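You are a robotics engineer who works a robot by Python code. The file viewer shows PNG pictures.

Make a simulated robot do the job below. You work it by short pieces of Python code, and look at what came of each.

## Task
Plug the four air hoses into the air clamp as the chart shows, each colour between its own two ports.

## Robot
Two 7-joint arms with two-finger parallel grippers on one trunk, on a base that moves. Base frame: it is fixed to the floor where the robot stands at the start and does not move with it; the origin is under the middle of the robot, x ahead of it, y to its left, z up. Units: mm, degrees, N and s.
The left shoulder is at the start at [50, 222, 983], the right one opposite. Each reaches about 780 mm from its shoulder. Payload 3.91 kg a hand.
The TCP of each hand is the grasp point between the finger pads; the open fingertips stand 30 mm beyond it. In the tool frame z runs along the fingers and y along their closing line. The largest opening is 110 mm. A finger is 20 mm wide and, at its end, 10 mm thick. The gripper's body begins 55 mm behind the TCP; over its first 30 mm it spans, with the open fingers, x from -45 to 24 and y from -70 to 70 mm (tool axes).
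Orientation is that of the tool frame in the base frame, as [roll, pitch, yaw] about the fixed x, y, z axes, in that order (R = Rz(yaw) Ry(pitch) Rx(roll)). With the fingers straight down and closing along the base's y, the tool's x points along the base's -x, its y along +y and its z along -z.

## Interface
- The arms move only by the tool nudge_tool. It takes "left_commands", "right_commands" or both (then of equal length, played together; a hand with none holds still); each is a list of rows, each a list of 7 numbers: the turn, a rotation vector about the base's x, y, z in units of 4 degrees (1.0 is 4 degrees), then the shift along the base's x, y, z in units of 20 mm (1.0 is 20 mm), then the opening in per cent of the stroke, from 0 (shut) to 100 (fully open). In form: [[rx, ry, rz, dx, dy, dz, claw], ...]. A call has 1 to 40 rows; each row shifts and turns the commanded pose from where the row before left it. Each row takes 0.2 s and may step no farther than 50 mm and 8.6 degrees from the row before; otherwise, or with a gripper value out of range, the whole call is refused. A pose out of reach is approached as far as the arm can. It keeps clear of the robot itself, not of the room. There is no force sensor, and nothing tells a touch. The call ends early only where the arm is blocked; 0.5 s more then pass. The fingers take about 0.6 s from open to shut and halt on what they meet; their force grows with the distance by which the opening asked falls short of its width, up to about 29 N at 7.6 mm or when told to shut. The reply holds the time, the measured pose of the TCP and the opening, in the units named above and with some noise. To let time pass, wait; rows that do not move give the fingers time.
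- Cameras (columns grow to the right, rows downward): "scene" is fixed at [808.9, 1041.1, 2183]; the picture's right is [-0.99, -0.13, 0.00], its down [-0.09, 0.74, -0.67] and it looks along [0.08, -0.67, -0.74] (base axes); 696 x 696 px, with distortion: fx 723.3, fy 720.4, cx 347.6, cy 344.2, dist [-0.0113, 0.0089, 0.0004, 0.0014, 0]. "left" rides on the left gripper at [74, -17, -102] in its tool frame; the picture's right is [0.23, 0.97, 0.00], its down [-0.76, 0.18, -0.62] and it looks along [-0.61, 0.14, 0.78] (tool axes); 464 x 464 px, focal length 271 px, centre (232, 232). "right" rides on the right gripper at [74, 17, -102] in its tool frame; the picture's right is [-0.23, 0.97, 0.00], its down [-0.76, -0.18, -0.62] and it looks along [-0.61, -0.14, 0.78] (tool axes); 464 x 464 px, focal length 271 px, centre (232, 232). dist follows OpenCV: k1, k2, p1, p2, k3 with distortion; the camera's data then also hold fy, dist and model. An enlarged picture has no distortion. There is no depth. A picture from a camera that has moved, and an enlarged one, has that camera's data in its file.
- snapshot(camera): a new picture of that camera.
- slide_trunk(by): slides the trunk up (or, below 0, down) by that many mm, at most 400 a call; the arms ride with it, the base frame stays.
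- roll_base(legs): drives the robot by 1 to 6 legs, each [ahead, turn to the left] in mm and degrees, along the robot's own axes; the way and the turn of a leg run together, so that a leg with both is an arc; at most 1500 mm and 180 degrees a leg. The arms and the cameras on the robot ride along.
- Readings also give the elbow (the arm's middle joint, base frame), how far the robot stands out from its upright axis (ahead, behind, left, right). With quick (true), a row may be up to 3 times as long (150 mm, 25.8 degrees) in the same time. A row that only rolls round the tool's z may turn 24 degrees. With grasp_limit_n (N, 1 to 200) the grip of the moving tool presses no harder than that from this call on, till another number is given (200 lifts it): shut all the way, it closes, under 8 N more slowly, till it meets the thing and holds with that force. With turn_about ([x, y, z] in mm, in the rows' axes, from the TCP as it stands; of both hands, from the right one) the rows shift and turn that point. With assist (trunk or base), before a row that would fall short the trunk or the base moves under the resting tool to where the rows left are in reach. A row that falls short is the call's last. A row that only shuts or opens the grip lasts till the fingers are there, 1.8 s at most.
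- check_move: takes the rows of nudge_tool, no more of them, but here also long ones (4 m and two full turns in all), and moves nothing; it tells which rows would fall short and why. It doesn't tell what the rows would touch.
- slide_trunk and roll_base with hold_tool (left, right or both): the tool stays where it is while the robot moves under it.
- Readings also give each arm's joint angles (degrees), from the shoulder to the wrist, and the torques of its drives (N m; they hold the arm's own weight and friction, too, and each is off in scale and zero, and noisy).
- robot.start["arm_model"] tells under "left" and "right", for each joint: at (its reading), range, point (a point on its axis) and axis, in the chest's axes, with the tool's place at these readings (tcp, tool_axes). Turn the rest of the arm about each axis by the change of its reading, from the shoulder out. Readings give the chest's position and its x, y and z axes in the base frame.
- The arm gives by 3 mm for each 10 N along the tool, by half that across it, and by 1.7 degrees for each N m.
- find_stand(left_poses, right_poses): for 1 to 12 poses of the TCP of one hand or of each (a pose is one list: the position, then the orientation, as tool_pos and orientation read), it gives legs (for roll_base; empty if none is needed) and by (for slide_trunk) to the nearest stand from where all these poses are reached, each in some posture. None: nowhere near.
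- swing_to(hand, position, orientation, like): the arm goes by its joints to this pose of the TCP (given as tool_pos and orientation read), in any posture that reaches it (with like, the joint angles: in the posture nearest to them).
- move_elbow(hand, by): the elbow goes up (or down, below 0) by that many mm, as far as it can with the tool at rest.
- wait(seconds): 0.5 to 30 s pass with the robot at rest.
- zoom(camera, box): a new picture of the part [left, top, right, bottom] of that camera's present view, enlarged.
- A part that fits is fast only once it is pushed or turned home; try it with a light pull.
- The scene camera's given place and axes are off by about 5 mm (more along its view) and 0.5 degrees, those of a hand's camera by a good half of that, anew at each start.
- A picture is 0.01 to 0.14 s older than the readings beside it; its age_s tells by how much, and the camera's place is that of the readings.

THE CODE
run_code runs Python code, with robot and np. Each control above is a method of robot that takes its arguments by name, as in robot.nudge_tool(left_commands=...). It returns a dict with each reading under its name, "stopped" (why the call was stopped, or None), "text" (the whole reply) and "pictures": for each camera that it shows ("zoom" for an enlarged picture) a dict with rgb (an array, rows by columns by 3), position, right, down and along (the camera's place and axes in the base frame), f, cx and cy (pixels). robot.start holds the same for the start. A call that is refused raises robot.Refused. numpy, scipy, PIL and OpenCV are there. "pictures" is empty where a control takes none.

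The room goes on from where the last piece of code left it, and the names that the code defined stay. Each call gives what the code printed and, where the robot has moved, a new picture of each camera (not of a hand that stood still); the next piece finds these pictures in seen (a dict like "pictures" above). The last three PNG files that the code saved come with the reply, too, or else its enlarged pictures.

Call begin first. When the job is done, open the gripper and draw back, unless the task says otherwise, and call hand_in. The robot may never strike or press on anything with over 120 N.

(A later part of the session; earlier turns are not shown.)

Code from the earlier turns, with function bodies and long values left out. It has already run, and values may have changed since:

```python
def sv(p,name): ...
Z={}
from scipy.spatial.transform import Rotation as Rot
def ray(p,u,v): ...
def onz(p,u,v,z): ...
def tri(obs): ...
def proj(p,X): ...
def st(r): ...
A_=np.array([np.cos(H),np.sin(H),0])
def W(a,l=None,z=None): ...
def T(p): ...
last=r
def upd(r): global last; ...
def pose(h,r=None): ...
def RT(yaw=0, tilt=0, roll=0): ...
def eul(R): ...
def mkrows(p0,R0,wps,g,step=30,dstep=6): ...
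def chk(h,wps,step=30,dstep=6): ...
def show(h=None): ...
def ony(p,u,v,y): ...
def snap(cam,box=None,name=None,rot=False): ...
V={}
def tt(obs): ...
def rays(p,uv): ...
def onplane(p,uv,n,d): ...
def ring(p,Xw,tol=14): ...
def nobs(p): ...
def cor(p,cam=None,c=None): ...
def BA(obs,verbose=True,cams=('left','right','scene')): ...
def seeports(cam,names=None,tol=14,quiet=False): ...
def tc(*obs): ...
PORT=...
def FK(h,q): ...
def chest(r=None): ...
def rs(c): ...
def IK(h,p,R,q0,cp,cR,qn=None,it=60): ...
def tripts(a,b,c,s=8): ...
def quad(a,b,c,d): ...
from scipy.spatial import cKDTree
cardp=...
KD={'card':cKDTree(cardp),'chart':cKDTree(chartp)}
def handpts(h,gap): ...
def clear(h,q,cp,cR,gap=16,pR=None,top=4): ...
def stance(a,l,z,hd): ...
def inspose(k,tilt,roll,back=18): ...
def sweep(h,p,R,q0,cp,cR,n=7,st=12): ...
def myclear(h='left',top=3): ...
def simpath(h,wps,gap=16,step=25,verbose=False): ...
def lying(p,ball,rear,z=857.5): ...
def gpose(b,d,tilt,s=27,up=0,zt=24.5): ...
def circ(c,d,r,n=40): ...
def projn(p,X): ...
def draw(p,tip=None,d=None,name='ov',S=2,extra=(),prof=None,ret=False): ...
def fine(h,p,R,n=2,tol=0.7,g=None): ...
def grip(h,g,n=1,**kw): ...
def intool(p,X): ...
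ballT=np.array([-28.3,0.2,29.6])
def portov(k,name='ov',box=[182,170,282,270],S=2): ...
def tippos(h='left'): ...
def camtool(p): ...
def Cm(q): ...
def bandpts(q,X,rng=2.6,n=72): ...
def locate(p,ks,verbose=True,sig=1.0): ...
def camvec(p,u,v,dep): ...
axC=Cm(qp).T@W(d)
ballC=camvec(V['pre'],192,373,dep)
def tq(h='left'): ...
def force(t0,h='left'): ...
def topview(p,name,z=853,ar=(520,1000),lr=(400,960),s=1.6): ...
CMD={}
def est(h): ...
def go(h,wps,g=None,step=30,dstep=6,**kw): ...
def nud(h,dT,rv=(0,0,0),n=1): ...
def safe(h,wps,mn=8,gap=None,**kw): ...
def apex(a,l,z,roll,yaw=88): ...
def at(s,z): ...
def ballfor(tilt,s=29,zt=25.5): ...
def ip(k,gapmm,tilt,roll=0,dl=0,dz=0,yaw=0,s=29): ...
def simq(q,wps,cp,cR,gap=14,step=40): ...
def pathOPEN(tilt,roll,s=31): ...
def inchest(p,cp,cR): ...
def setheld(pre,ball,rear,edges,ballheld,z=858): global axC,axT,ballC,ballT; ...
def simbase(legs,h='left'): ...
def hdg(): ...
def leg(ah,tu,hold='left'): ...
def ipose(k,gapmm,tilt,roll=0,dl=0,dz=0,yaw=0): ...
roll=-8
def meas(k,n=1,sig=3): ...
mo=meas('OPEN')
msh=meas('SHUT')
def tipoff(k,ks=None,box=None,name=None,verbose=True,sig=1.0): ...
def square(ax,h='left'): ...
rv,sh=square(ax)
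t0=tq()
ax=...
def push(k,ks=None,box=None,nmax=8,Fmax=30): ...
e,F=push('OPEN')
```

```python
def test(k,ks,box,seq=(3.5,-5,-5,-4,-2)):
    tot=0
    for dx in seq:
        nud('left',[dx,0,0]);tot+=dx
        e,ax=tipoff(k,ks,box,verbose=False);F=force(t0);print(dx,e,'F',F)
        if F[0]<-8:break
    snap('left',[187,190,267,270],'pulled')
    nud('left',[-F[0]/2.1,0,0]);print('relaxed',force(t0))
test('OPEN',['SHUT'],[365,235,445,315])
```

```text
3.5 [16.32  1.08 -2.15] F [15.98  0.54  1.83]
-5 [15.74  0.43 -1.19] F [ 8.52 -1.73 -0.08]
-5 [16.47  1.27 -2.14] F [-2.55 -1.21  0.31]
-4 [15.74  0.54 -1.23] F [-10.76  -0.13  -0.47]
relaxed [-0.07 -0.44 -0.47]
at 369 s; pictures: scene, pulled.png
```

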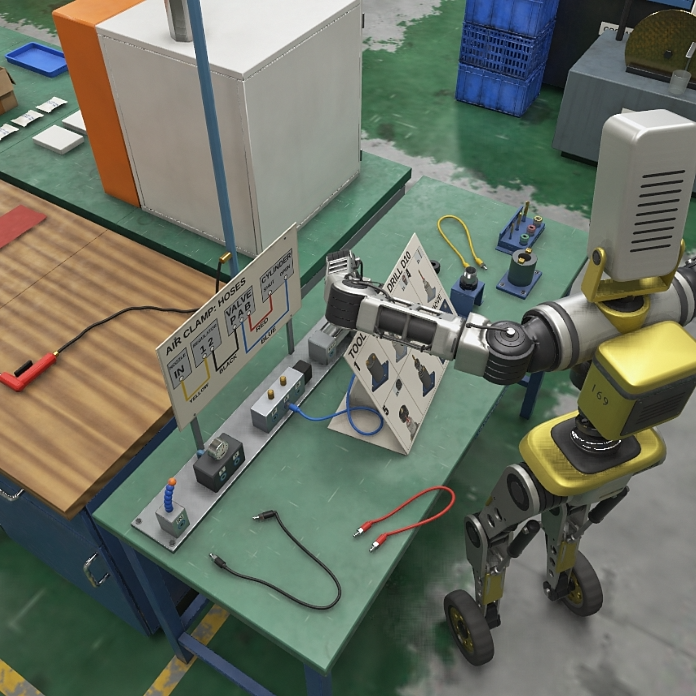

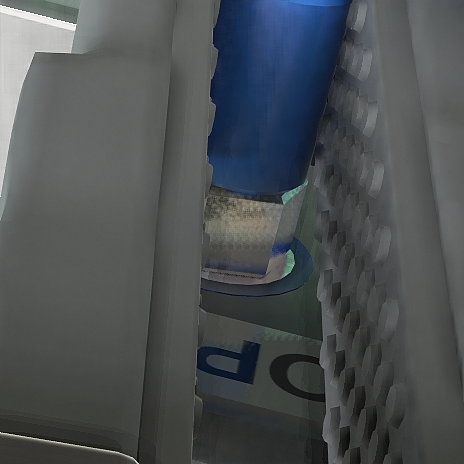

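```python
grip('left',22);CMD.clear();p0,R0=pose('left')
p1=p0-R0[:,2]*26+W(-3,0,0)
w=[(p1,R0),(p1+W(0,110,5),R0),(p1+W(-5,250,10),R0),(p1+W(-15,360,25),RT(15,-8,-3))]
for i in range(1,len(w)+1): print('  ',i,simpath('left',w[:i],24))
print(safe('left',w[:1],mn=2,step=6));show('left');print(myclear())
print(safe('left',w[1:2],mn=5,step=10));show('left');print(myclear())
snap('left',[0,150,140,290],'a')
```

```text
1 ([(3, 'fin', 'cyl'), (18, 'cam', 'card'), (34, 'fore', 'card'), (42, 'body', 'cyl')], [96.0, 48.0, -120.0, 74.0, -63.0, 67.0, -130.0])
   2 ([(3, 'fin', 'cyl'), (15, 'fore', 'chart'), (18, 'cam', 'card'), (31, 'cam', 'chart')], [100.0, 65.0, -123.0, 82.0, -67.0, 70.0, -137.0])
   3 ([(3, 'fin', 'cyl'), (11, 'fin', 'valve'), (15, 'fore', 'chart'), (18, 'cam', 'card')], [105.0, 84.0, -124.0, 82.0, -72.0, 78.0, -153.0])
   4 ([(3, 'fin', 'cyl'), (11, 'fin', 'valve'), (15, 'fore', 'chart'), (18, 'cam', 'card')], [110.0, 99.0, -119.0, 82.0, -85.0, 85.0, -148.0])
([(3, 'fin', 'cyl'), (18, 'cam', 'card'), (34, 'fore', 'card'), (42, 'body', 'cyl')], [96.0, 48.0, -120.0, 74.0, -63.0, 67.0, -130.0])
left T [933.53 226.77 942.5 ] z [-0.208, -0.136, -0.969] x [-0.978, 0.026, 0.206] gap 24.4 elb [ 811.17  464.32 1237.3 ] q [95.4, 47.8, -119.7, 74.0, -63.0, 67.2, -129.4]
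chest [ 350.63  261.04 1226.6 ] base [429.4, 86.4, -59.7] t 371.8
[(6, 'fin', 'cyl'), (18, 'cam', 'card'), (40, 'fore', 'card')]
([(6, 'fin', 'cyl'), (15, 'fore', 'chart'), (20, 'cam', 'card'), (31, 'cam', 'chart')], [100.0, 65.0, -122.0, 82.0, -67.0, 70.0, -137.0])
left T [933.1 338.9 946.5] z [-0.208, -0.136, -0.969] x [-0.978, 0.026, 0.206] gap 24.4 elb [ 782.05  552.8  1239.9 ] q [102.6, 65.1, -125.4, 83.1, -66.0, 69.7, -137.1]
chest [ 352.12  259.97 1220.4 ] base [429.4, 86.4, -59.7] t 375.0
[(6, 'fin', 'cyl'), (16, 'fore', 'chart'), (31, 'cam', 'card')]
at 375 s; pictures: scene, left, a.png
```

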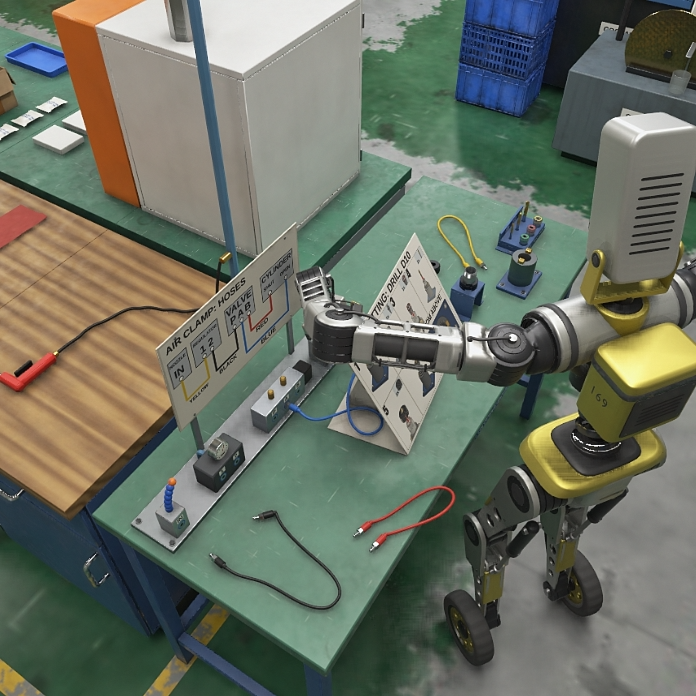

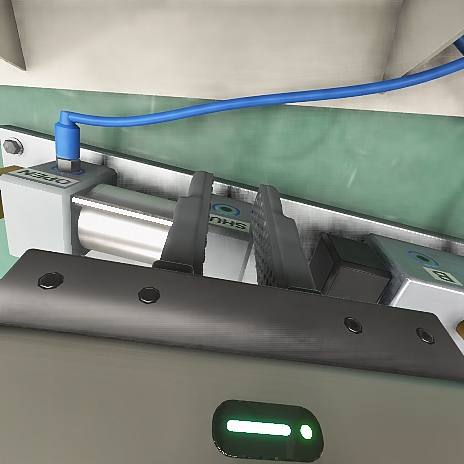

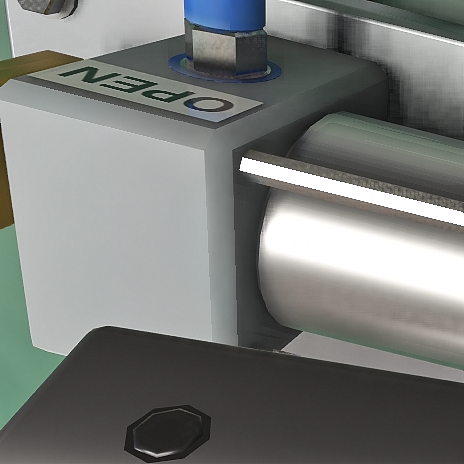

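```python
w=[(W(918,420,950),RT(0,-8,-6)),(W(905,560,965),RT(5,-5,-3)),(W(800,640,1000),RT(40,-3,0)),(W(690,620,1000),RT(70,0,0))]
print(safe('left',w[:2],mn=5,step=12));show('left');print(myclear())
print(safe('left',w[2:],step=20));show('left');print(myclear())
tv=topview(snap('left'),'top',ar=(520,760),lr=(520,780),s=3)
```

```text
([(11, 'fin', 'cyl'), (22, 'cam', 'card'), (22, 'fore', 'chart'), (24, 'fin', 'valve')], [115.0, 102.0, -122.0, 92.0, -90.0, 86.0, -150.0])
left T [903.59 560.49 966.5 ] z [-0.083, -0.059, -0.995] x [-0.993, -0.078, 0.087] gap 24.4 elb [ 658.    677.56 1209.2 ] q [104.1, 101.1, -114.7, 92.1, -87.9, 82.0, -149.7]
chest [ 351.97  260.78 1227.6 ] base [429.4, 86.4, -59.7] t 379.8
[(33, 'cam', 'card'), (36, 'fin', 'valve'), (47, 'fin', 'knobs')]
([(-18, 'ik', 'fail'), (30, 'cam', 'card'), (52, 'fin', 'valve'), (62, 'fin', 'knobs')], [97.0, 147.0, -100.0, 133.0, -99.0, 90.0, -92.0])
left T [ 689.54  618.68 1000.  ] z [-0.002, -0.001, -1.0] x [-0.345, -0.938, 0.002] gap 24.4 elb [ 434.62  692.12 1310.7 ] q [70.0, 146.8, -96.7, 133.2, -89.6, 65.8, -90.2]
chest [ 351.56  260.48 1229.1 ] base [429.4, 86.4, -59.7] t 383.6
[(91, 'body', 'card'), (98, 'cam', 'card'), (120, 'fin', 'table')]
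at 384 s; pictures: scene, left, top.png
```

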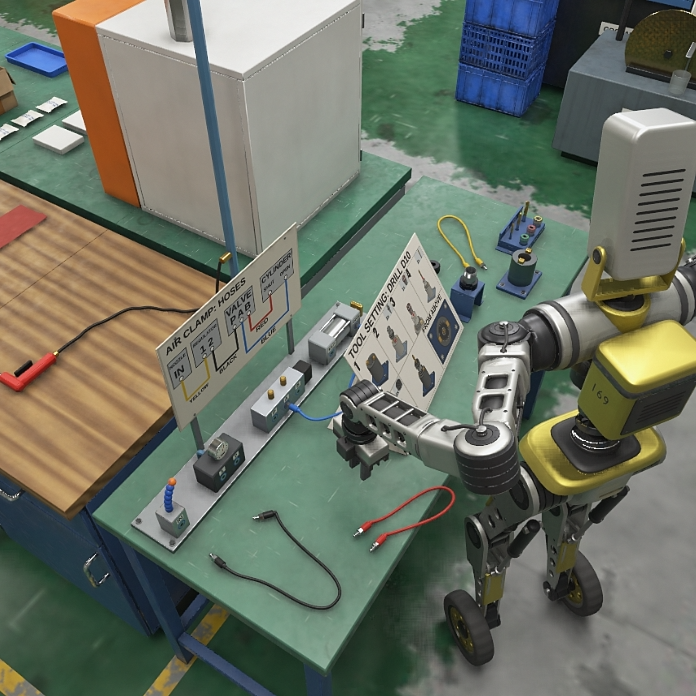

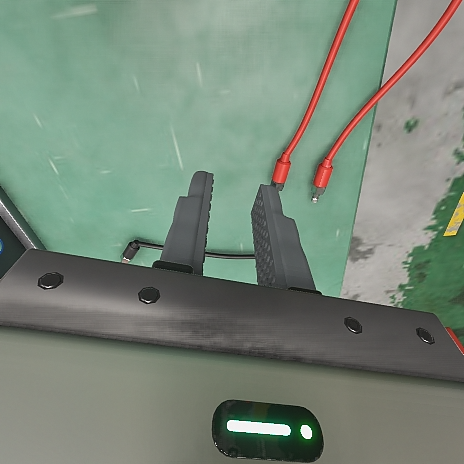

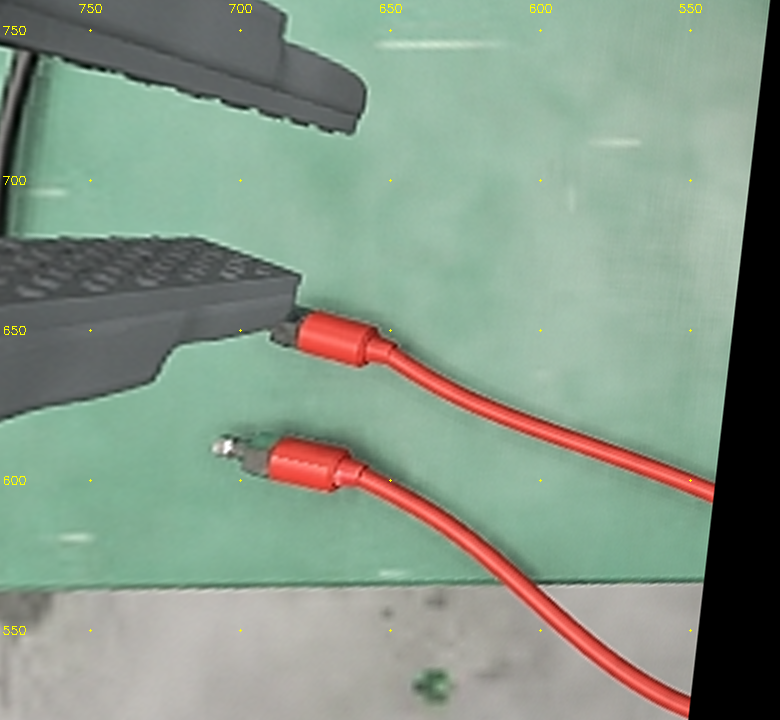

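```python
leg(0,20)
b=np.array([654,694,858.]);d=np.array([np.cos(np.radians(77)),np.sin(np.radians(77)),0])
w=[gpose(b,d,-9,s=31,up=40)]
print(safe('left',w,g=28));show('left')
snap('left',[182,125,282,225],'pre')
```

```text
(0, 20) chest [ 351.  259. 1227.] hd -14.5 tool [ 689.  619. 1000.] elb [ 450.  760. 1267.] [67.0, 111.0, -81.0, 130.0, -92.0, 75.0, -76.0]
([(41, 'fin', 'table'), (102, 'cam', 'card'), (106, 'body', 'card'), (122, 'body', 'table')], [64.0, 116.0, -100.0, 118.0, -85.0, 55.0, -92.0])
left T [649.99 674.16 921.  ] z [-0.026, -0.151, -0.988] x [-0.222, -0.963, 0.153] gap 30.4 elb [ 425.1   756.31 1277.2 ] q [62.7, 116.2, -98.9, 118.6, -85.0, 54.3, -91.5]
chest [ 351.39  259.19 1226.9 ] base [431.3, 84.7, -39.5] t 389.3
at 389 s; pictures: scene, right, left, pre.png
```

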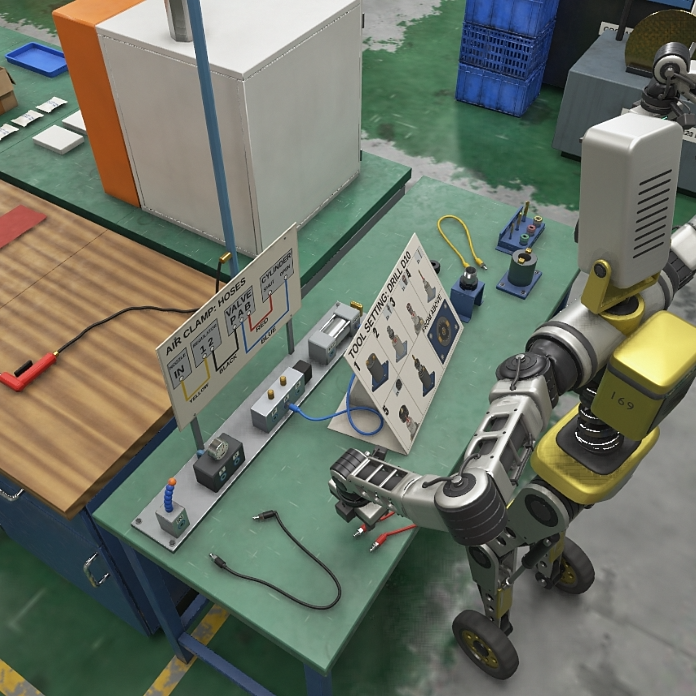

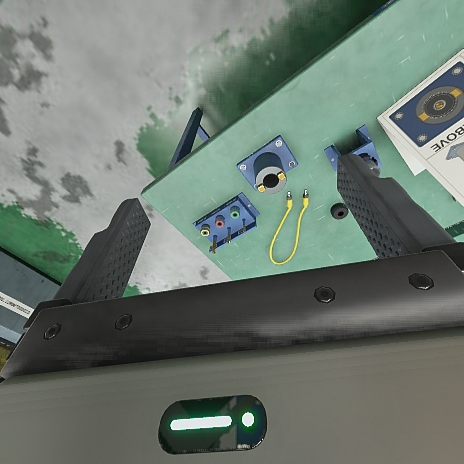

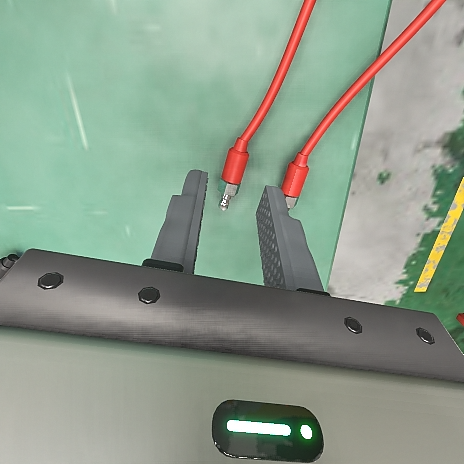

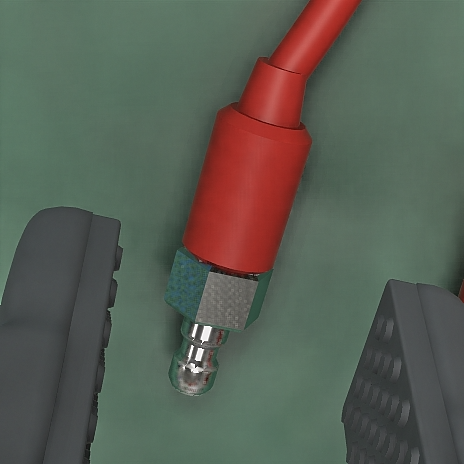

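```python
def grasp(ball,rear,tilt,s,zt=25,z=858):
    b,d,yaw,n=lying(V['pre'],ball,rear,z);print(b,yaw,n)
    pg,Rg=gpose(b,d,tilt,s=s,zt=zt)
    print(safe('left',[(pg-Rg[:,2]*10,Rg)],step=10))
    safe('left',[(pg,Rg)],step=5);show('left')
    snap('left',[182,160,282,260],'pre')
    print(grip('left',0));upd(robot.wait(seconds=0.5))
    snap('left',[182,160,282,260],'held0')
grasp((193,374),(267,117),-9,31)
```

```text
[653.97 693.74 858.  ] 74.9047046565092 40.49334651183968
([(11, 'fin', 'table'), (93, 'body', 'table'), (130, 'cam', 'card'), (130, 'cam', 'table')], [62.0, 112.0, -103.0, 117.0, -87.0, 50.0, -92.0])
left T [647.67 668.   882.8 ] z [-0.042, -0.154, -0.987] x [-0.259, -0.953, 0.16] gap 30.4 elb [ 448.68  759.92 1263.  ] q [61.0, 111.2, -103.9, 116.2, -87.7, 48.3, -91.4]
chest [ 352.18  260.55 1223.9 ] base [431.3, 84.7, -39.5] t 392.1
12.4
at 393 s; pictures: scene, left, pre.png, held0.png
```

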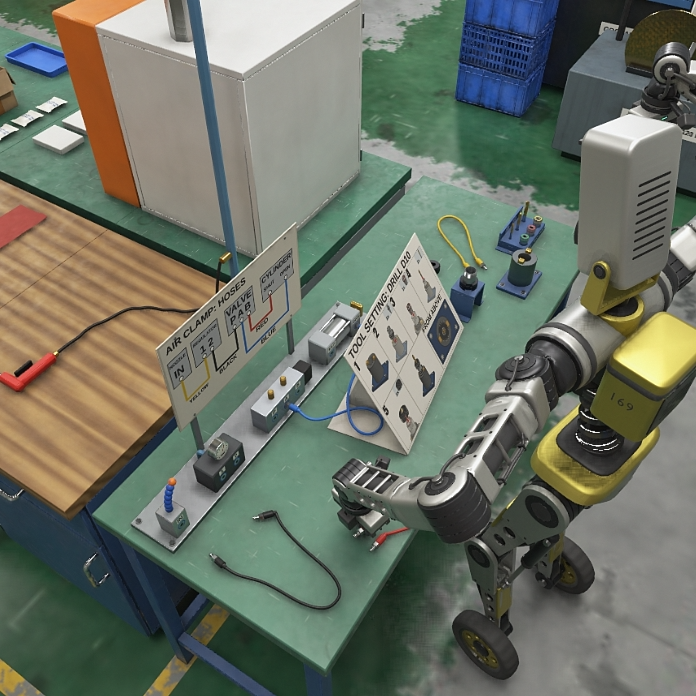

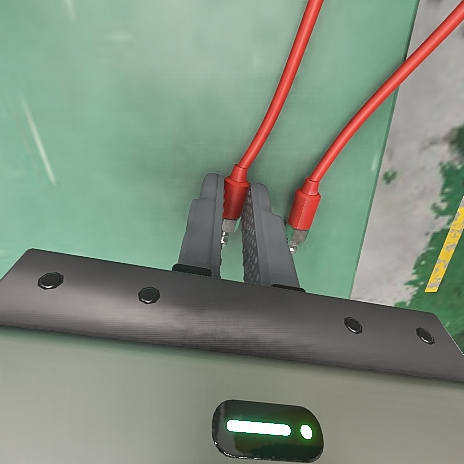

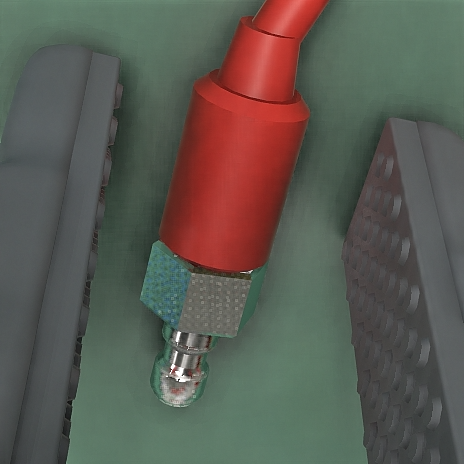

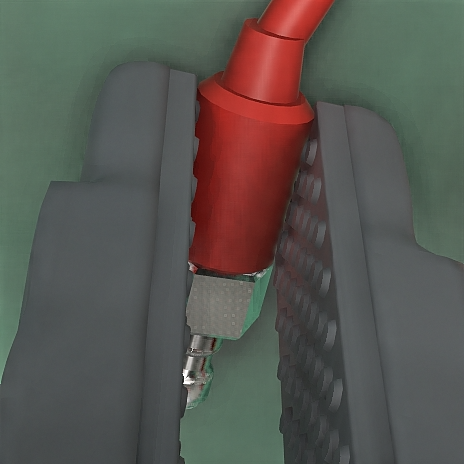

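```python
setheld('pre',(180,381),(255,93),[(177,160),(295,185)],(185,383))
p0,R0=est('left')
print(safe('left',[(p0+W(5,5,25),R0),(W(720,730,915),RT(60,-9)),(W(790,690,925),RT(35,-9))],step=10,dstep=3));show('left')
```

```text
dia 14.334850129380378 len 39.9119110736409 dep 163.8703201080765 ballT [-29.75   1.19  20.15] axT [-0.99  0.   -0.16]
([(14, 'fin', 'table'), (95, 'body', 'table'), (101, 'body', 'gauge'), (104, 'body', 'reg')], [68.0, 90.0, -89.0, 88.0, -83.0, 75.0, -134.0])
left T [788.5 692.3 925.3] z [-0.125, -0.086, -0.988] x [-0.808, -0.57, 0.151] gap 12.3 elb [ 547.58  749.43 1223.  ] q [65.5, 89.8, -88.3, 88.2, -82.6, 73.3, -134.4]
chest [ 351.49  261.55 1231.  ] base [431.3, 84.7, -39.5] t 398.3
at 398 s; pictures: scene, left
```

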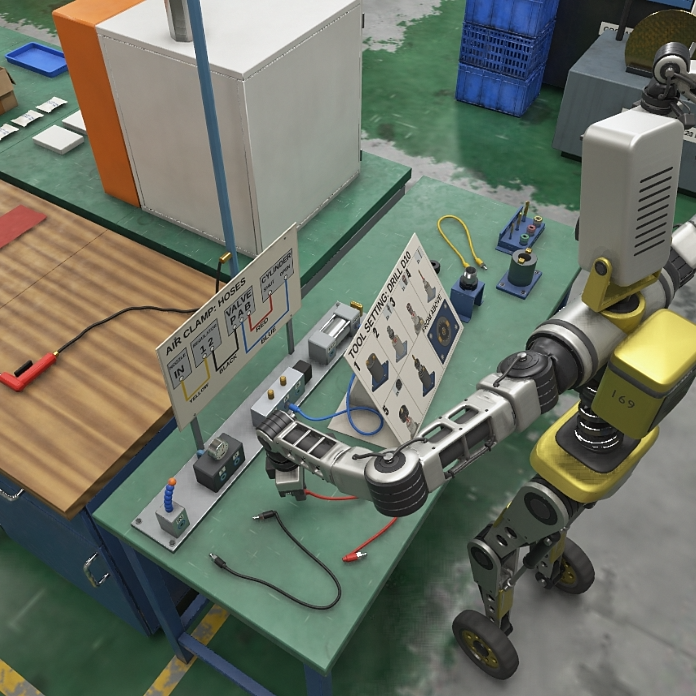

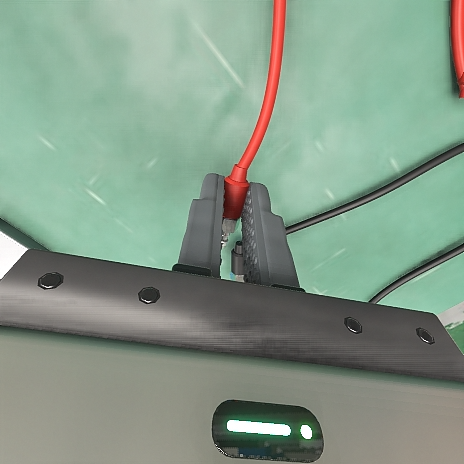

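```python
leg(0,-35-hdg())
roll=-8
print(safe('left',[ipose('P',25,-9,-3,dz=32,dl=45,yaw=10),ipose('P',8,-9,roll,dz=26)],step=12,dstep=3));show('left')
print(meas('B'))
```

```text
(0, -20) chest [ 352.  260. 1231.] hd -35.0 tool [788. 691. 924.] elb [ 573.  702. 1276.] [66.0, 119.0, -105.0, 94.0, -72.0, 61.0, -144.0]
([(30, 'fin', 'valve'), (40, 'fin', 'knobs'), (47, 'fin', 'table'), (50, 'fore', 'chart')], [70.0, 96.0, -92.0, 83.0, -74.0, 74.0, -164.0])
left T [910.21 565.45 944.3 ] z [-0.153, -0.136, -0.979] x [-0.988, 0.021, 0.151] gap 12.3 elb [ 681.52  667.35 1235.7 ] q [66.6, 96.4, -89.2, 83.0, -73.5, 73.9, -163.7]
chest [ 352.39  259.87 1230.6 ] base [430.5, 83.8, -60.0] t 406.2
loc [-0.18  0.66 -0.21] {'B': 46} rms 0.05
[946.68 471.64 893.21]
at 406 s; pictures: scene, right, left, 637_zoom.png
```

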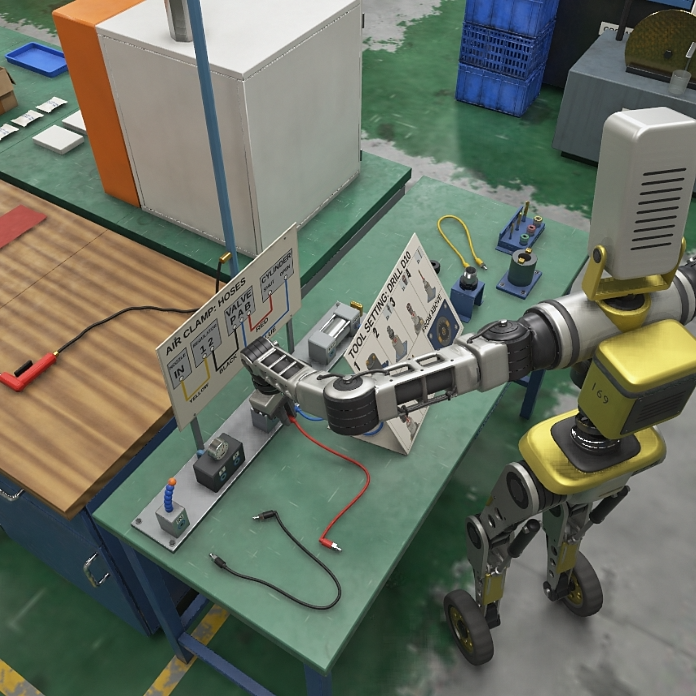

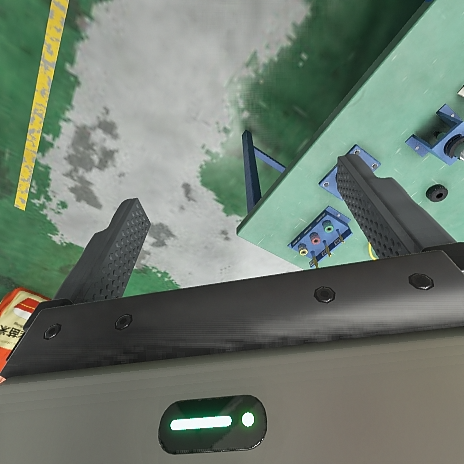

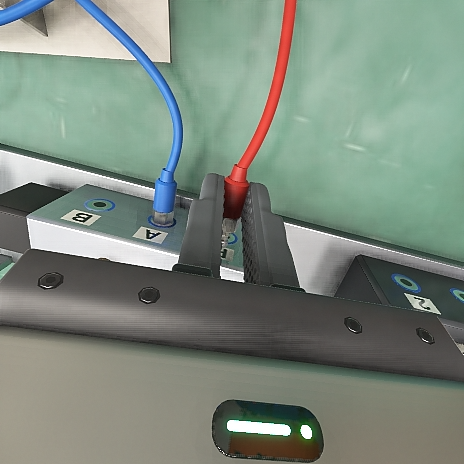

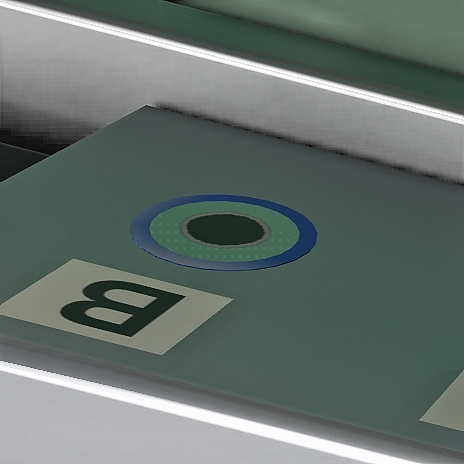

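```python
print(safe('left',[ipose('B',7,-9,roll,dz=26,dl=15),ipose('B',6,-9,roll,dz=14,dl=-25)],step=12,dstep=3));show('left')
r=upd(robot.move_elbow(hand='left',by=35));upd(robot.wait(seconds=0.5));show('left');print(myclear())
print(safe('left',[ipose('SHUT',5,-10,roll,dz=6,dl=45)],step=10,dstep=3));show('left');print(myclear())
m=meas('SHUT');print(m)
```

```text
([(25, 'fin', 'valve'), (27, 'fore', 'card'), (31, 'cam', 'card'), (34, 'body', 'knobs')], [67.0, 86.0, -87.0, 91.0, -79.0, 72.0, -145.0])
left T [911.05 448.66 931.2 ] z [-0.158, -0.141, -0.977] x [-0.987, 0.021, 0.156] gap 12.3 elb [ 721.75  631.71 1216.2 ] q [65.9, 85.8, -85.9, 90.6, -79.3, 72.4, -144.7]
chest [ 352.48  259.92 1230.6 ] base [430.5, 83.8, -60.0] t 409.5
left T [912.23 449.43 931.3 ] z [-0.159, -0.14, -0.977] x [-0.987, 0.019, 0.158] gap 12.3 elb [ 724.44  628.77 1228.7 ] q [102.7, 84.9, -125.6, 90.5, -76.0, 69.4, -145.4]
chest [ 352.    260.47 1230.8 ] base [430.5, 83.8, -60.0] t 412.2
[(23, 'fin', 'valve'), (30, 'fore', 'card'), (33, 'body', 'knobs')]
([(23, 'fin', 'cyl'), (23, 'fin', 'valve'), (24, 'fore', 'card'), (28, 'cam', 'card')], [100.0, 74.0, -126.0, 90.0, -73.0, 65.0, -137.0])
left T [912.37 377.67 922.9 ] z [-0.172, -0.134, -0.976] x [-0.985, 0.022, 0.17] gap 12.3 elb [ 761.25  587.24 1234.4 ] q [98.5, 73.9, -124.3, 90.1, -73.5, 65.0, -136.8]
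chest [ 352.04  260.38 1230.8 ] base [430.5, 83.8, -60.0] t 414.7
[(22, 'fin', 'cyl'), (23, 'fore', 'card'), (28, 'cam', 'card')]
loc [-0.56 -0.45  0.27] {'SHUT': 53} rms 0.047
[947.06 331.72 892.53]
at 415 s; pictures: scene, left, 648_zoom.png
```

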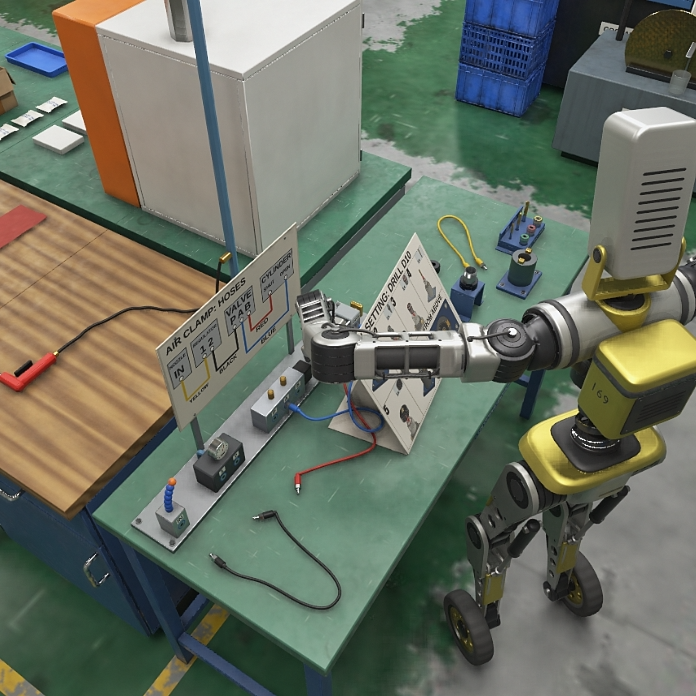

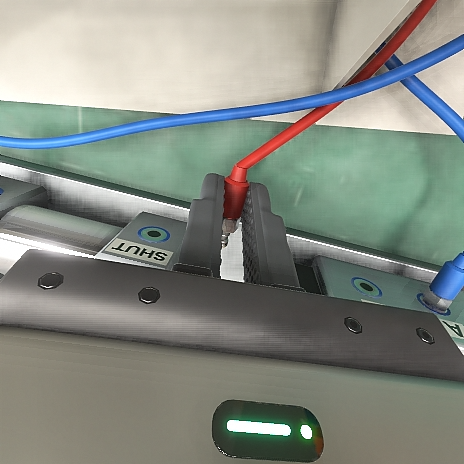

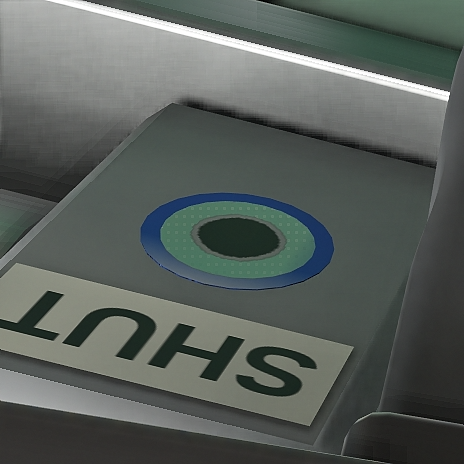

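```python
PORT['SHUT']=np.array([946.7,331.7,892.8])
def enter(k,ks=None,box=None):
    global t0
    e,ax=tipoff(k,ks,box)
    rv,sh=square(ax)
    if np.linalg.norm(rv)<0.7: rv*=0;sh*=0
    nud('left',np.array([-e[0]-2.5,-e[1],-e[2]])+sh,rv,n=2)
    e,ax=tipoff(k,ks,box);nud('left',[-e[0]-1,-e[1]*.8,-e[2]*.6]);e,ax=tipoff(k,ks,box,name='ov0');t0=tq()
    if np.hypot(e[1],e[2])>1.5: print('not centred');return
    for i in range(2):
        nud('left',[3,0,0]);e,ax=tipoff(k,ks,box,name='ov%d'%(i+1));print('F',force(t0))
print(safe('left',[ipose('SHUT',4,-9.5,roll,dl=-5)],step=8,dstep=3));show('left');print(myclear())
enter('SHUT')
```

```text
([(19, 'fin', 'cyl'), (23, 'fore', 'card'), (24, 'cam', 'card'), (34, 'fin', 'table')], [97.0, 66.0, -124.0, 89.0, -72.0, 62.0, -132.0])
left T [913.32 327.36 916.9 ] z [-0.165, -0.142, -0.976] x [-0.986, 0.026, 0.163] gap 12.3 elb [ 783.76  553.16 1237.3 ] q [95.7, 66.3, -122.7, 88.4, -72.3, 62.1, -131.9]
chest [ 352.    260.47 1230.8 ] base [430.5, 83.8, -60.0] t 416.9
[(19, 'fin', 'cyl'), (22, 'fore', 'card'), (24, 'cam', 'card')]
loc [-0.47 -0.19 -0.03] {'SHUT': 22} rms 0.038
tip-port [-4.57 -7.08 -1.04] axis [ 1.   -0.   -0.01]
loc [0.19 0.05 0.21] {'SHUT': 23} rms 0.023
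tip-port [-2.43  0.38 -0.56] axis [ 1.   -0.   -0.01]
loc [ 0.5  -0.33  0.29] {'SHUT': 19} rms 0.026
tip-port [-1.84  0.31  1.28] axis [ 1.   -0.01 -0.01]
loc [ 1.14 -0.41  0.67] {'SHUT': 17} rms 0.021
tip-port [1.73 1.39 0.37] axis [ 1.   -0.   -0.01]
F [ 0.26 -0.02  0.25]
loc [ 0.   -1.16 -0.05] {'SHUT': 20} rms 0.025
tip-port [3.02 0.16 1.21] axis [ 1.   -0.01 -0.01]
F [2.34 1.75 1.2 ]
at 421 s; pictures: scene, left, ov0.png, ov1.png, ov2.png
```

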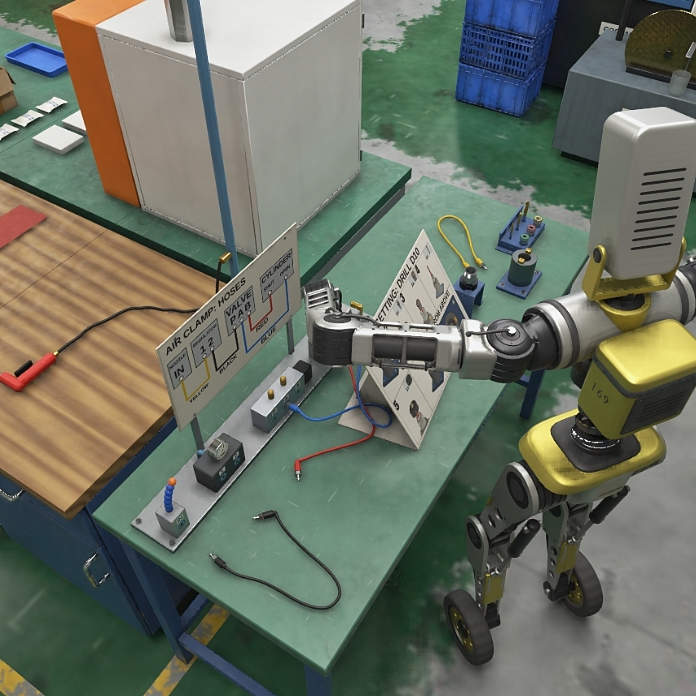

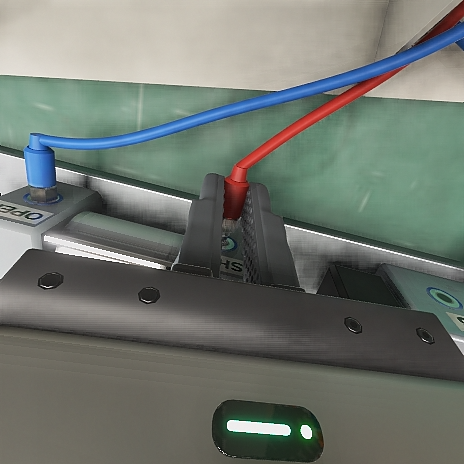

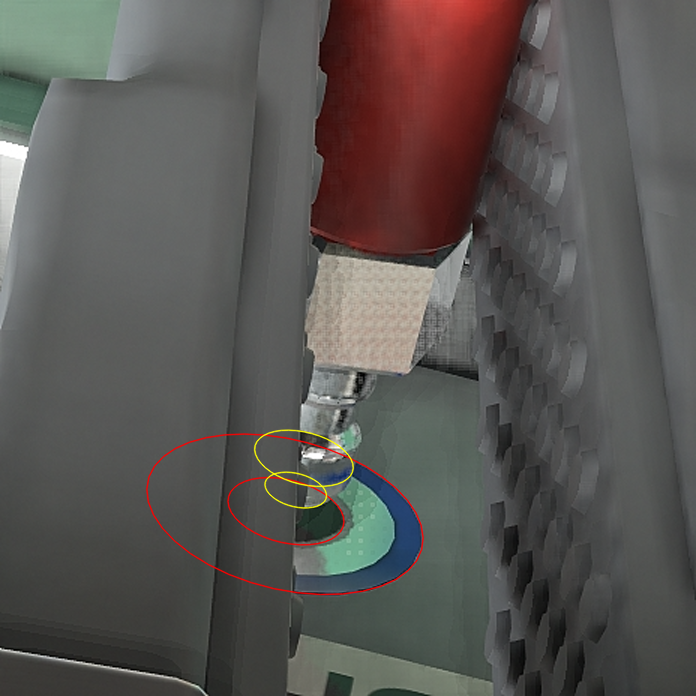

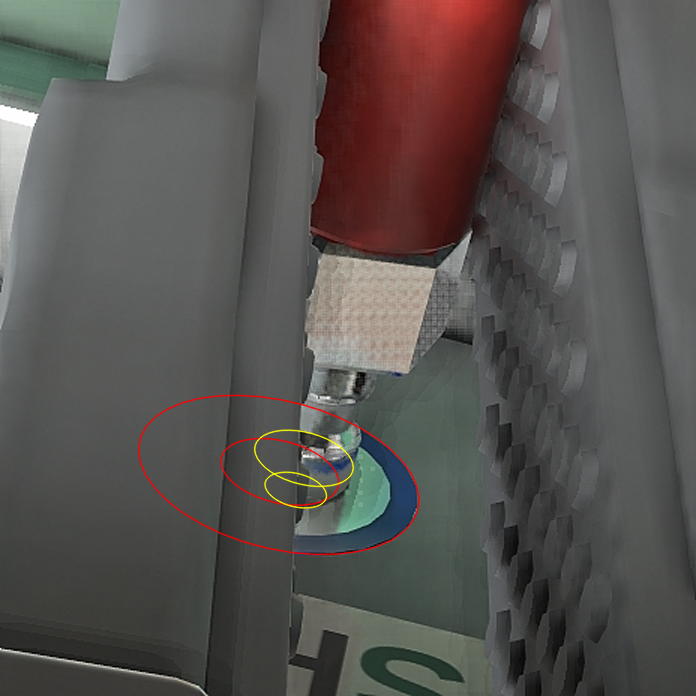

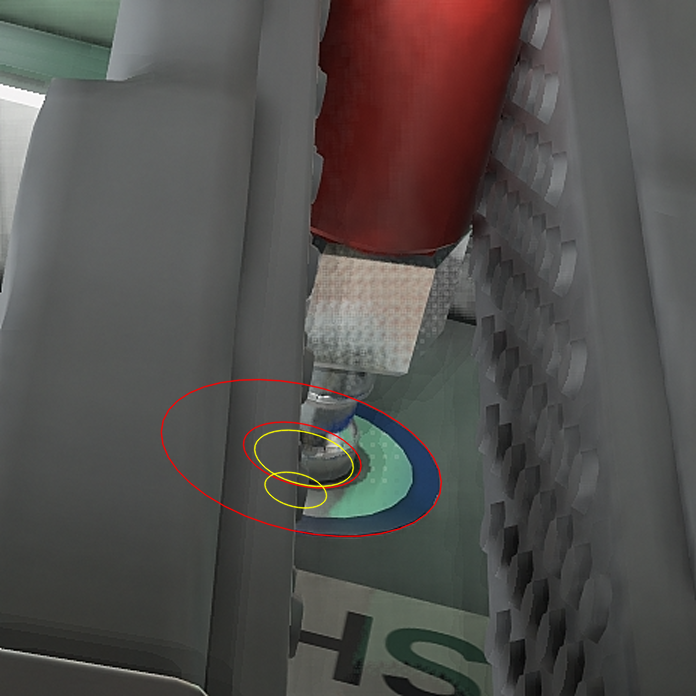

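```python
snap('scene',[300,340,450,490],'c1');snap('scene',[380,215,500,335],'c2');snap('left',[290,0,464,174],'c3')
```

```text
at 421 s; pictures: c1.png, c2.png, c3.png
```

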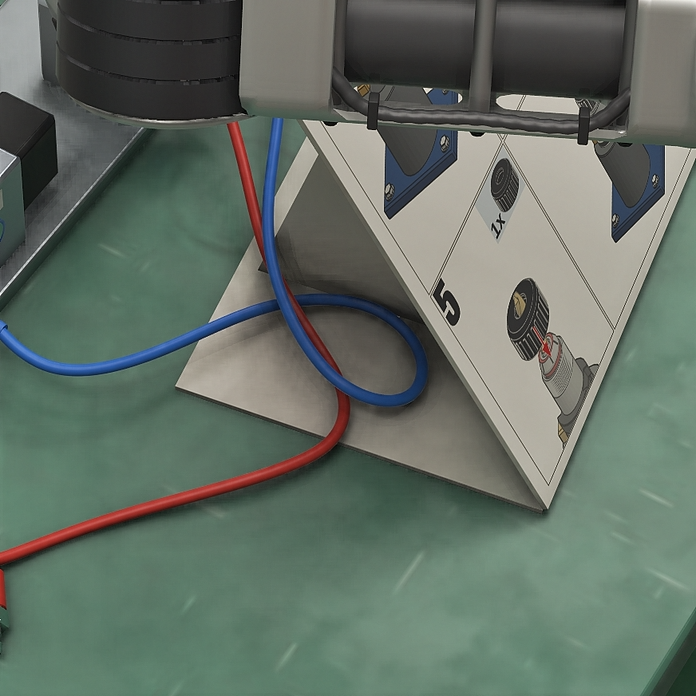

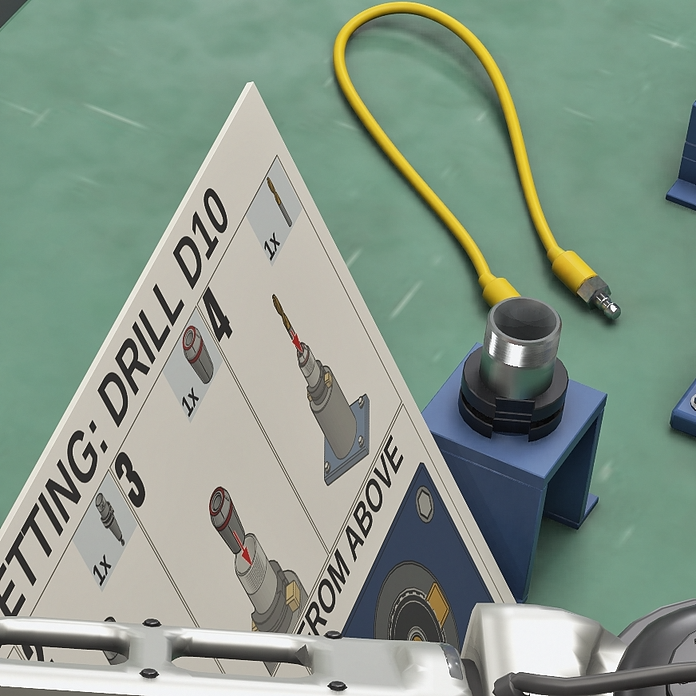

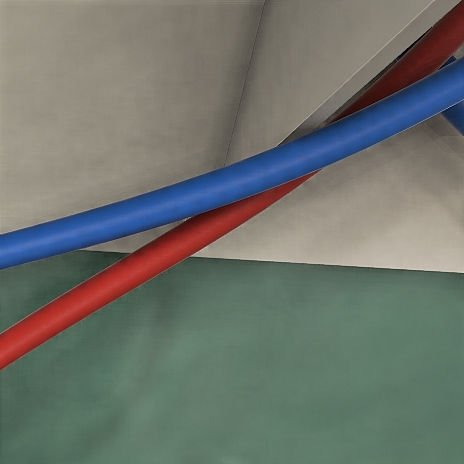

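```python
CARD0={'bl':T(onz(cor(Z['hoses']),300,119,852)),'fl':T(onz(cor(Z['hoses']),523,194,852)),'tr':T(onz(cor(V['card']),388,36,1112))}
now={'bl':T(onz(cor(V['c1']),175,386,852)),'fl':T(onz(cor(V['c1']),547,512,852)),'tr':T(onz(cor(V['c2']),251,82,1112))}
for k in now: print(k,CARD0[k],now[k],now[k]-CARD0[k])
print(last['left_joint torques'])
```

```text
bl [850.18 499.06 852.  ] [838.9  475.42 852.  ] [-11.29 -23.64  -0.  ]
fl [662.81 464.98 852.  ] [649.82 442.18 852.  ] [-12.99 -22.81   0.  ]
tr [ 881.25   77.36 1112.  ] [ 870.87   53.69 1112.  ] [-10.38 -23.67   0.  ]
[15.71, -0.93, 7.3, -1.85, -0.08, -0.1, 0.0]
at 421 s; pictures: none, as the robot has not moved
```

```python
cardp0=cardp.copy();KD['card']=cKDTree(cardp0+np.array([-11.5,-23.4,0]))
e,F=push('SHUT')
```

```text
3.5 [5.02 0.19 0.52] F [5.85 1.96 2.89]
7.0 [8.1  0.2  0.07] F [6.75 1.85 1.38]
10.5 [ 9.45  0.21 -0.19] F [12.98  2.93  1.55]
14.0 [10.27  0.22 -0.  ] F [17.27  3.81  2.58]
no ring
17.5 [13.6   0.96  0.01] F [16.98  3.33  3.2 ]
no ring
at 426 s; pictures: scene, left, ov.png
```

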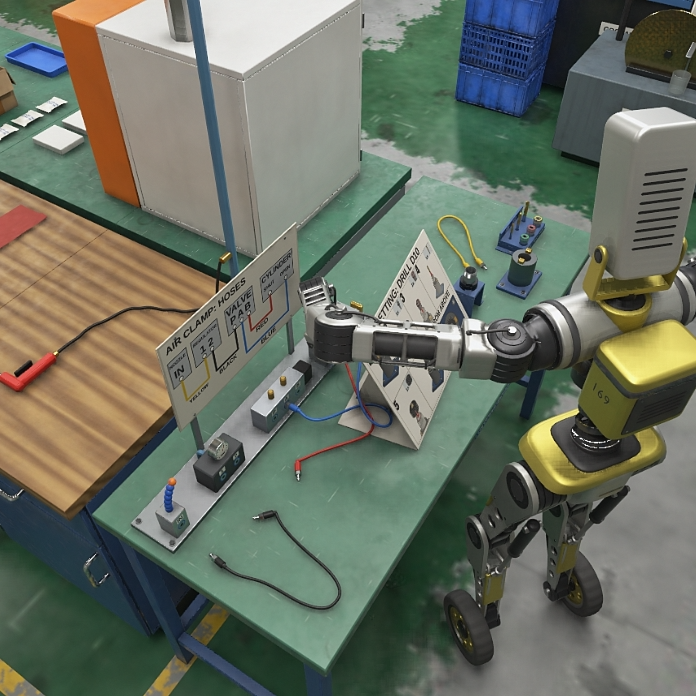

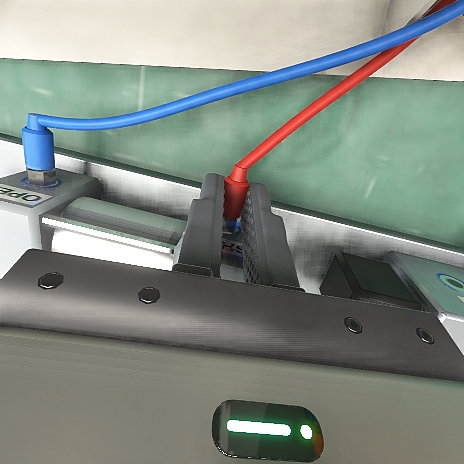

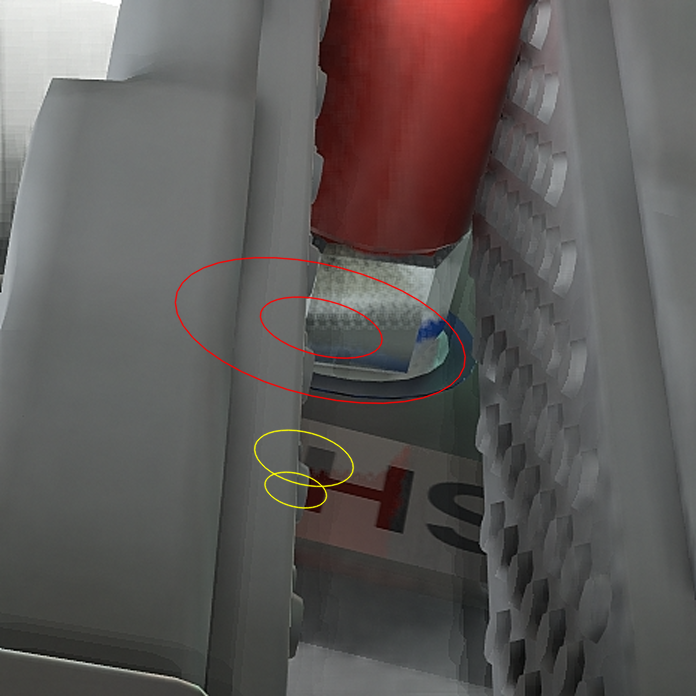

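```python
test('SHUT',['OPEN'],[2,140,80,218],seq=(2,-5,-5,-4,-2,-2))
grip('left',22);CMD.clear();p0,R0=pose('left')
p1=p0-R0[:,2]*26+W(-5,0,0)
print(safe('left',[(p1,R0)],mn=2,step=6));show('left');print(myclear())
print(safe('left',[(W(915,430,958),RT(0,-8,-6)),(W(900,520,965),RT(0,-14,-5))],mn=5,step=10));show('left');print(myclear())
snap('left',[0,0,260,260],'a')
```

```text
2 [13.67  0.05 -0.62] F [20.42  2.96  3.49]
-5 [13.27  0.25 -0.24] F [9.95 3.35 4.59]
-5 [13.72 -0.09 -0.47] F [0.04 3.29 3.56]
-4 [13.41  0.27 -0.25] F [-7.4   2.33  3.51]
-2 [13.35  0.39  0.13] F [-11.24   1.66   2.29]
relaxed [-1.66  2.25  5.49]
([(5, 'fin', 'cyl'), (26, 'fore', 'chart'), (39, 'cam', 'card'), (41, 'cam', 'chart')], [98.0, 68.0, -120.0, 86.0, -71.0, 68.0, -135.0])
left T [929.62 339.26 943.4 ] z [-0.167, -0.142, -0.976] x [-0.986, 0.026, 0.165] gap 24.6 elb [ 779.44  562.18 1238.  ] q [97.6, 68.0, -119.8, 86.0, -71.6, 67.8, -134.7]
chest [ 351.72  261.77 1230.6 ] base [430.5, 83.8, -60.0] t 435.0
[(9, 'fin', 'cyl'), (27, 'fore', 'chart'), (40, 'cam', 'card')]
([(14, 'fin', 'cyl'), (26, 'fin', 'valve'), (31, 'cam', 'card'), (32, 'fore', 'chart')], [105.0, 93.0, -120.0, 88.0, -79.0, 85.0, -153.0])
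left T [900.08 518.8  963.  ] z [-0.238, -0.084, -0.968] x [-0.971, 0.022, 0.237] gap 24.6 elb [ 698.1   656.87 1225.6 ] q [100.8, 92.8, -116.0, 87.8, -78.9, 84.6, -152.7]
chest [ 351.72  261.77 1230.6 ] base [430.5, 83.8, -60.0] t 439.9
[(41, 'cam', 'card'), (43, 'fore', 'chart'), (44, 'fin', 'valve')]
at 440 s; pictures: scene, left, pulled.png, a.png
```

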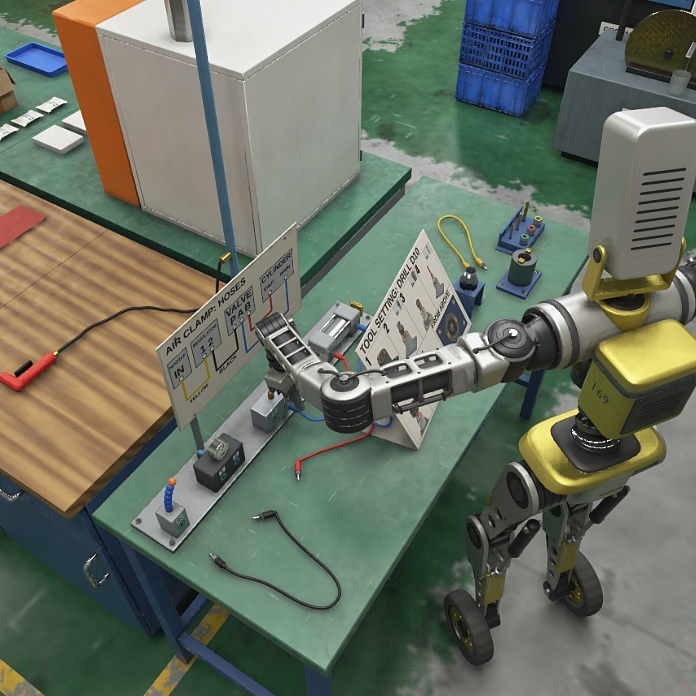

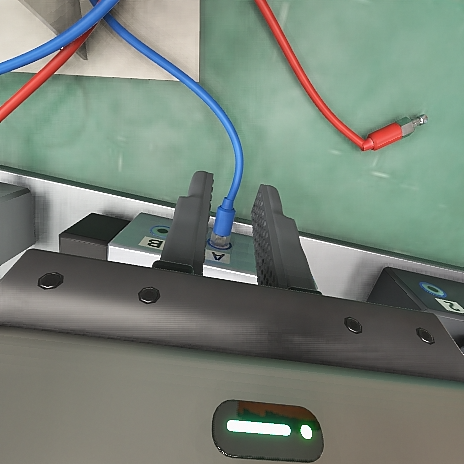

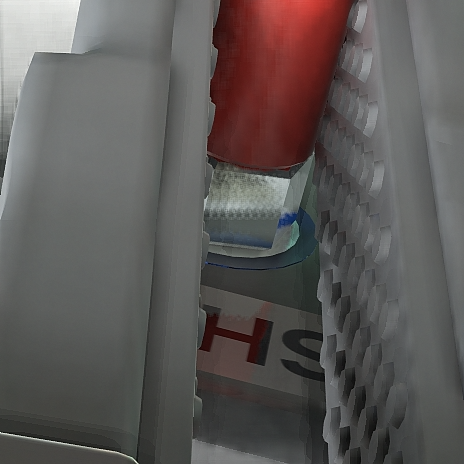

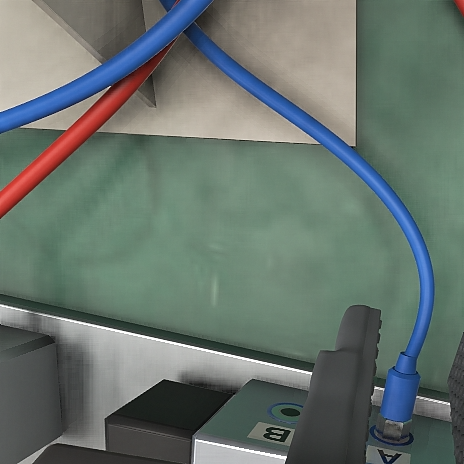

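```python
b,d,yaw,n=lying(dict(seen['left'],cam='left'),(421,120),(372,143),858);print(b,yaw,n)
w=[(W(860,620,975),RT(40,-5)),gpose(b,d,-2,s=30,up=40)]
print(safe('left',w,g=28,step=20));show('left')
snap('left',[182,125,282,225],'pre')
```

```text
[826.82 643.92 858.  ] 129.94071001033095 36.9209083685741
([(41, 'cam', 'card'), (42, 'fin', 'table'), (48, 'fin', 'valve'), (55, 'fore', 'chart')], [103.0, 119.0, -119.0, 101.0, -99.0, 73.0, -30.0])
left T [845.5  621.89 921.9 ] z [0.024, -0.026, -0.999] x [0.644, -0.764, 0.035] gap 30.7 elb [ 569.48  704.59 1187.  ] q [106.6, 119.6, -120.4, 101.1, -100.2, 74.4, -30.3]
chest [ 351.85  261.5  1231.7 ] base [430.5, 83.8, -60.0] t 445.2
at 445 s; pictures: scene, left, pre.png
```

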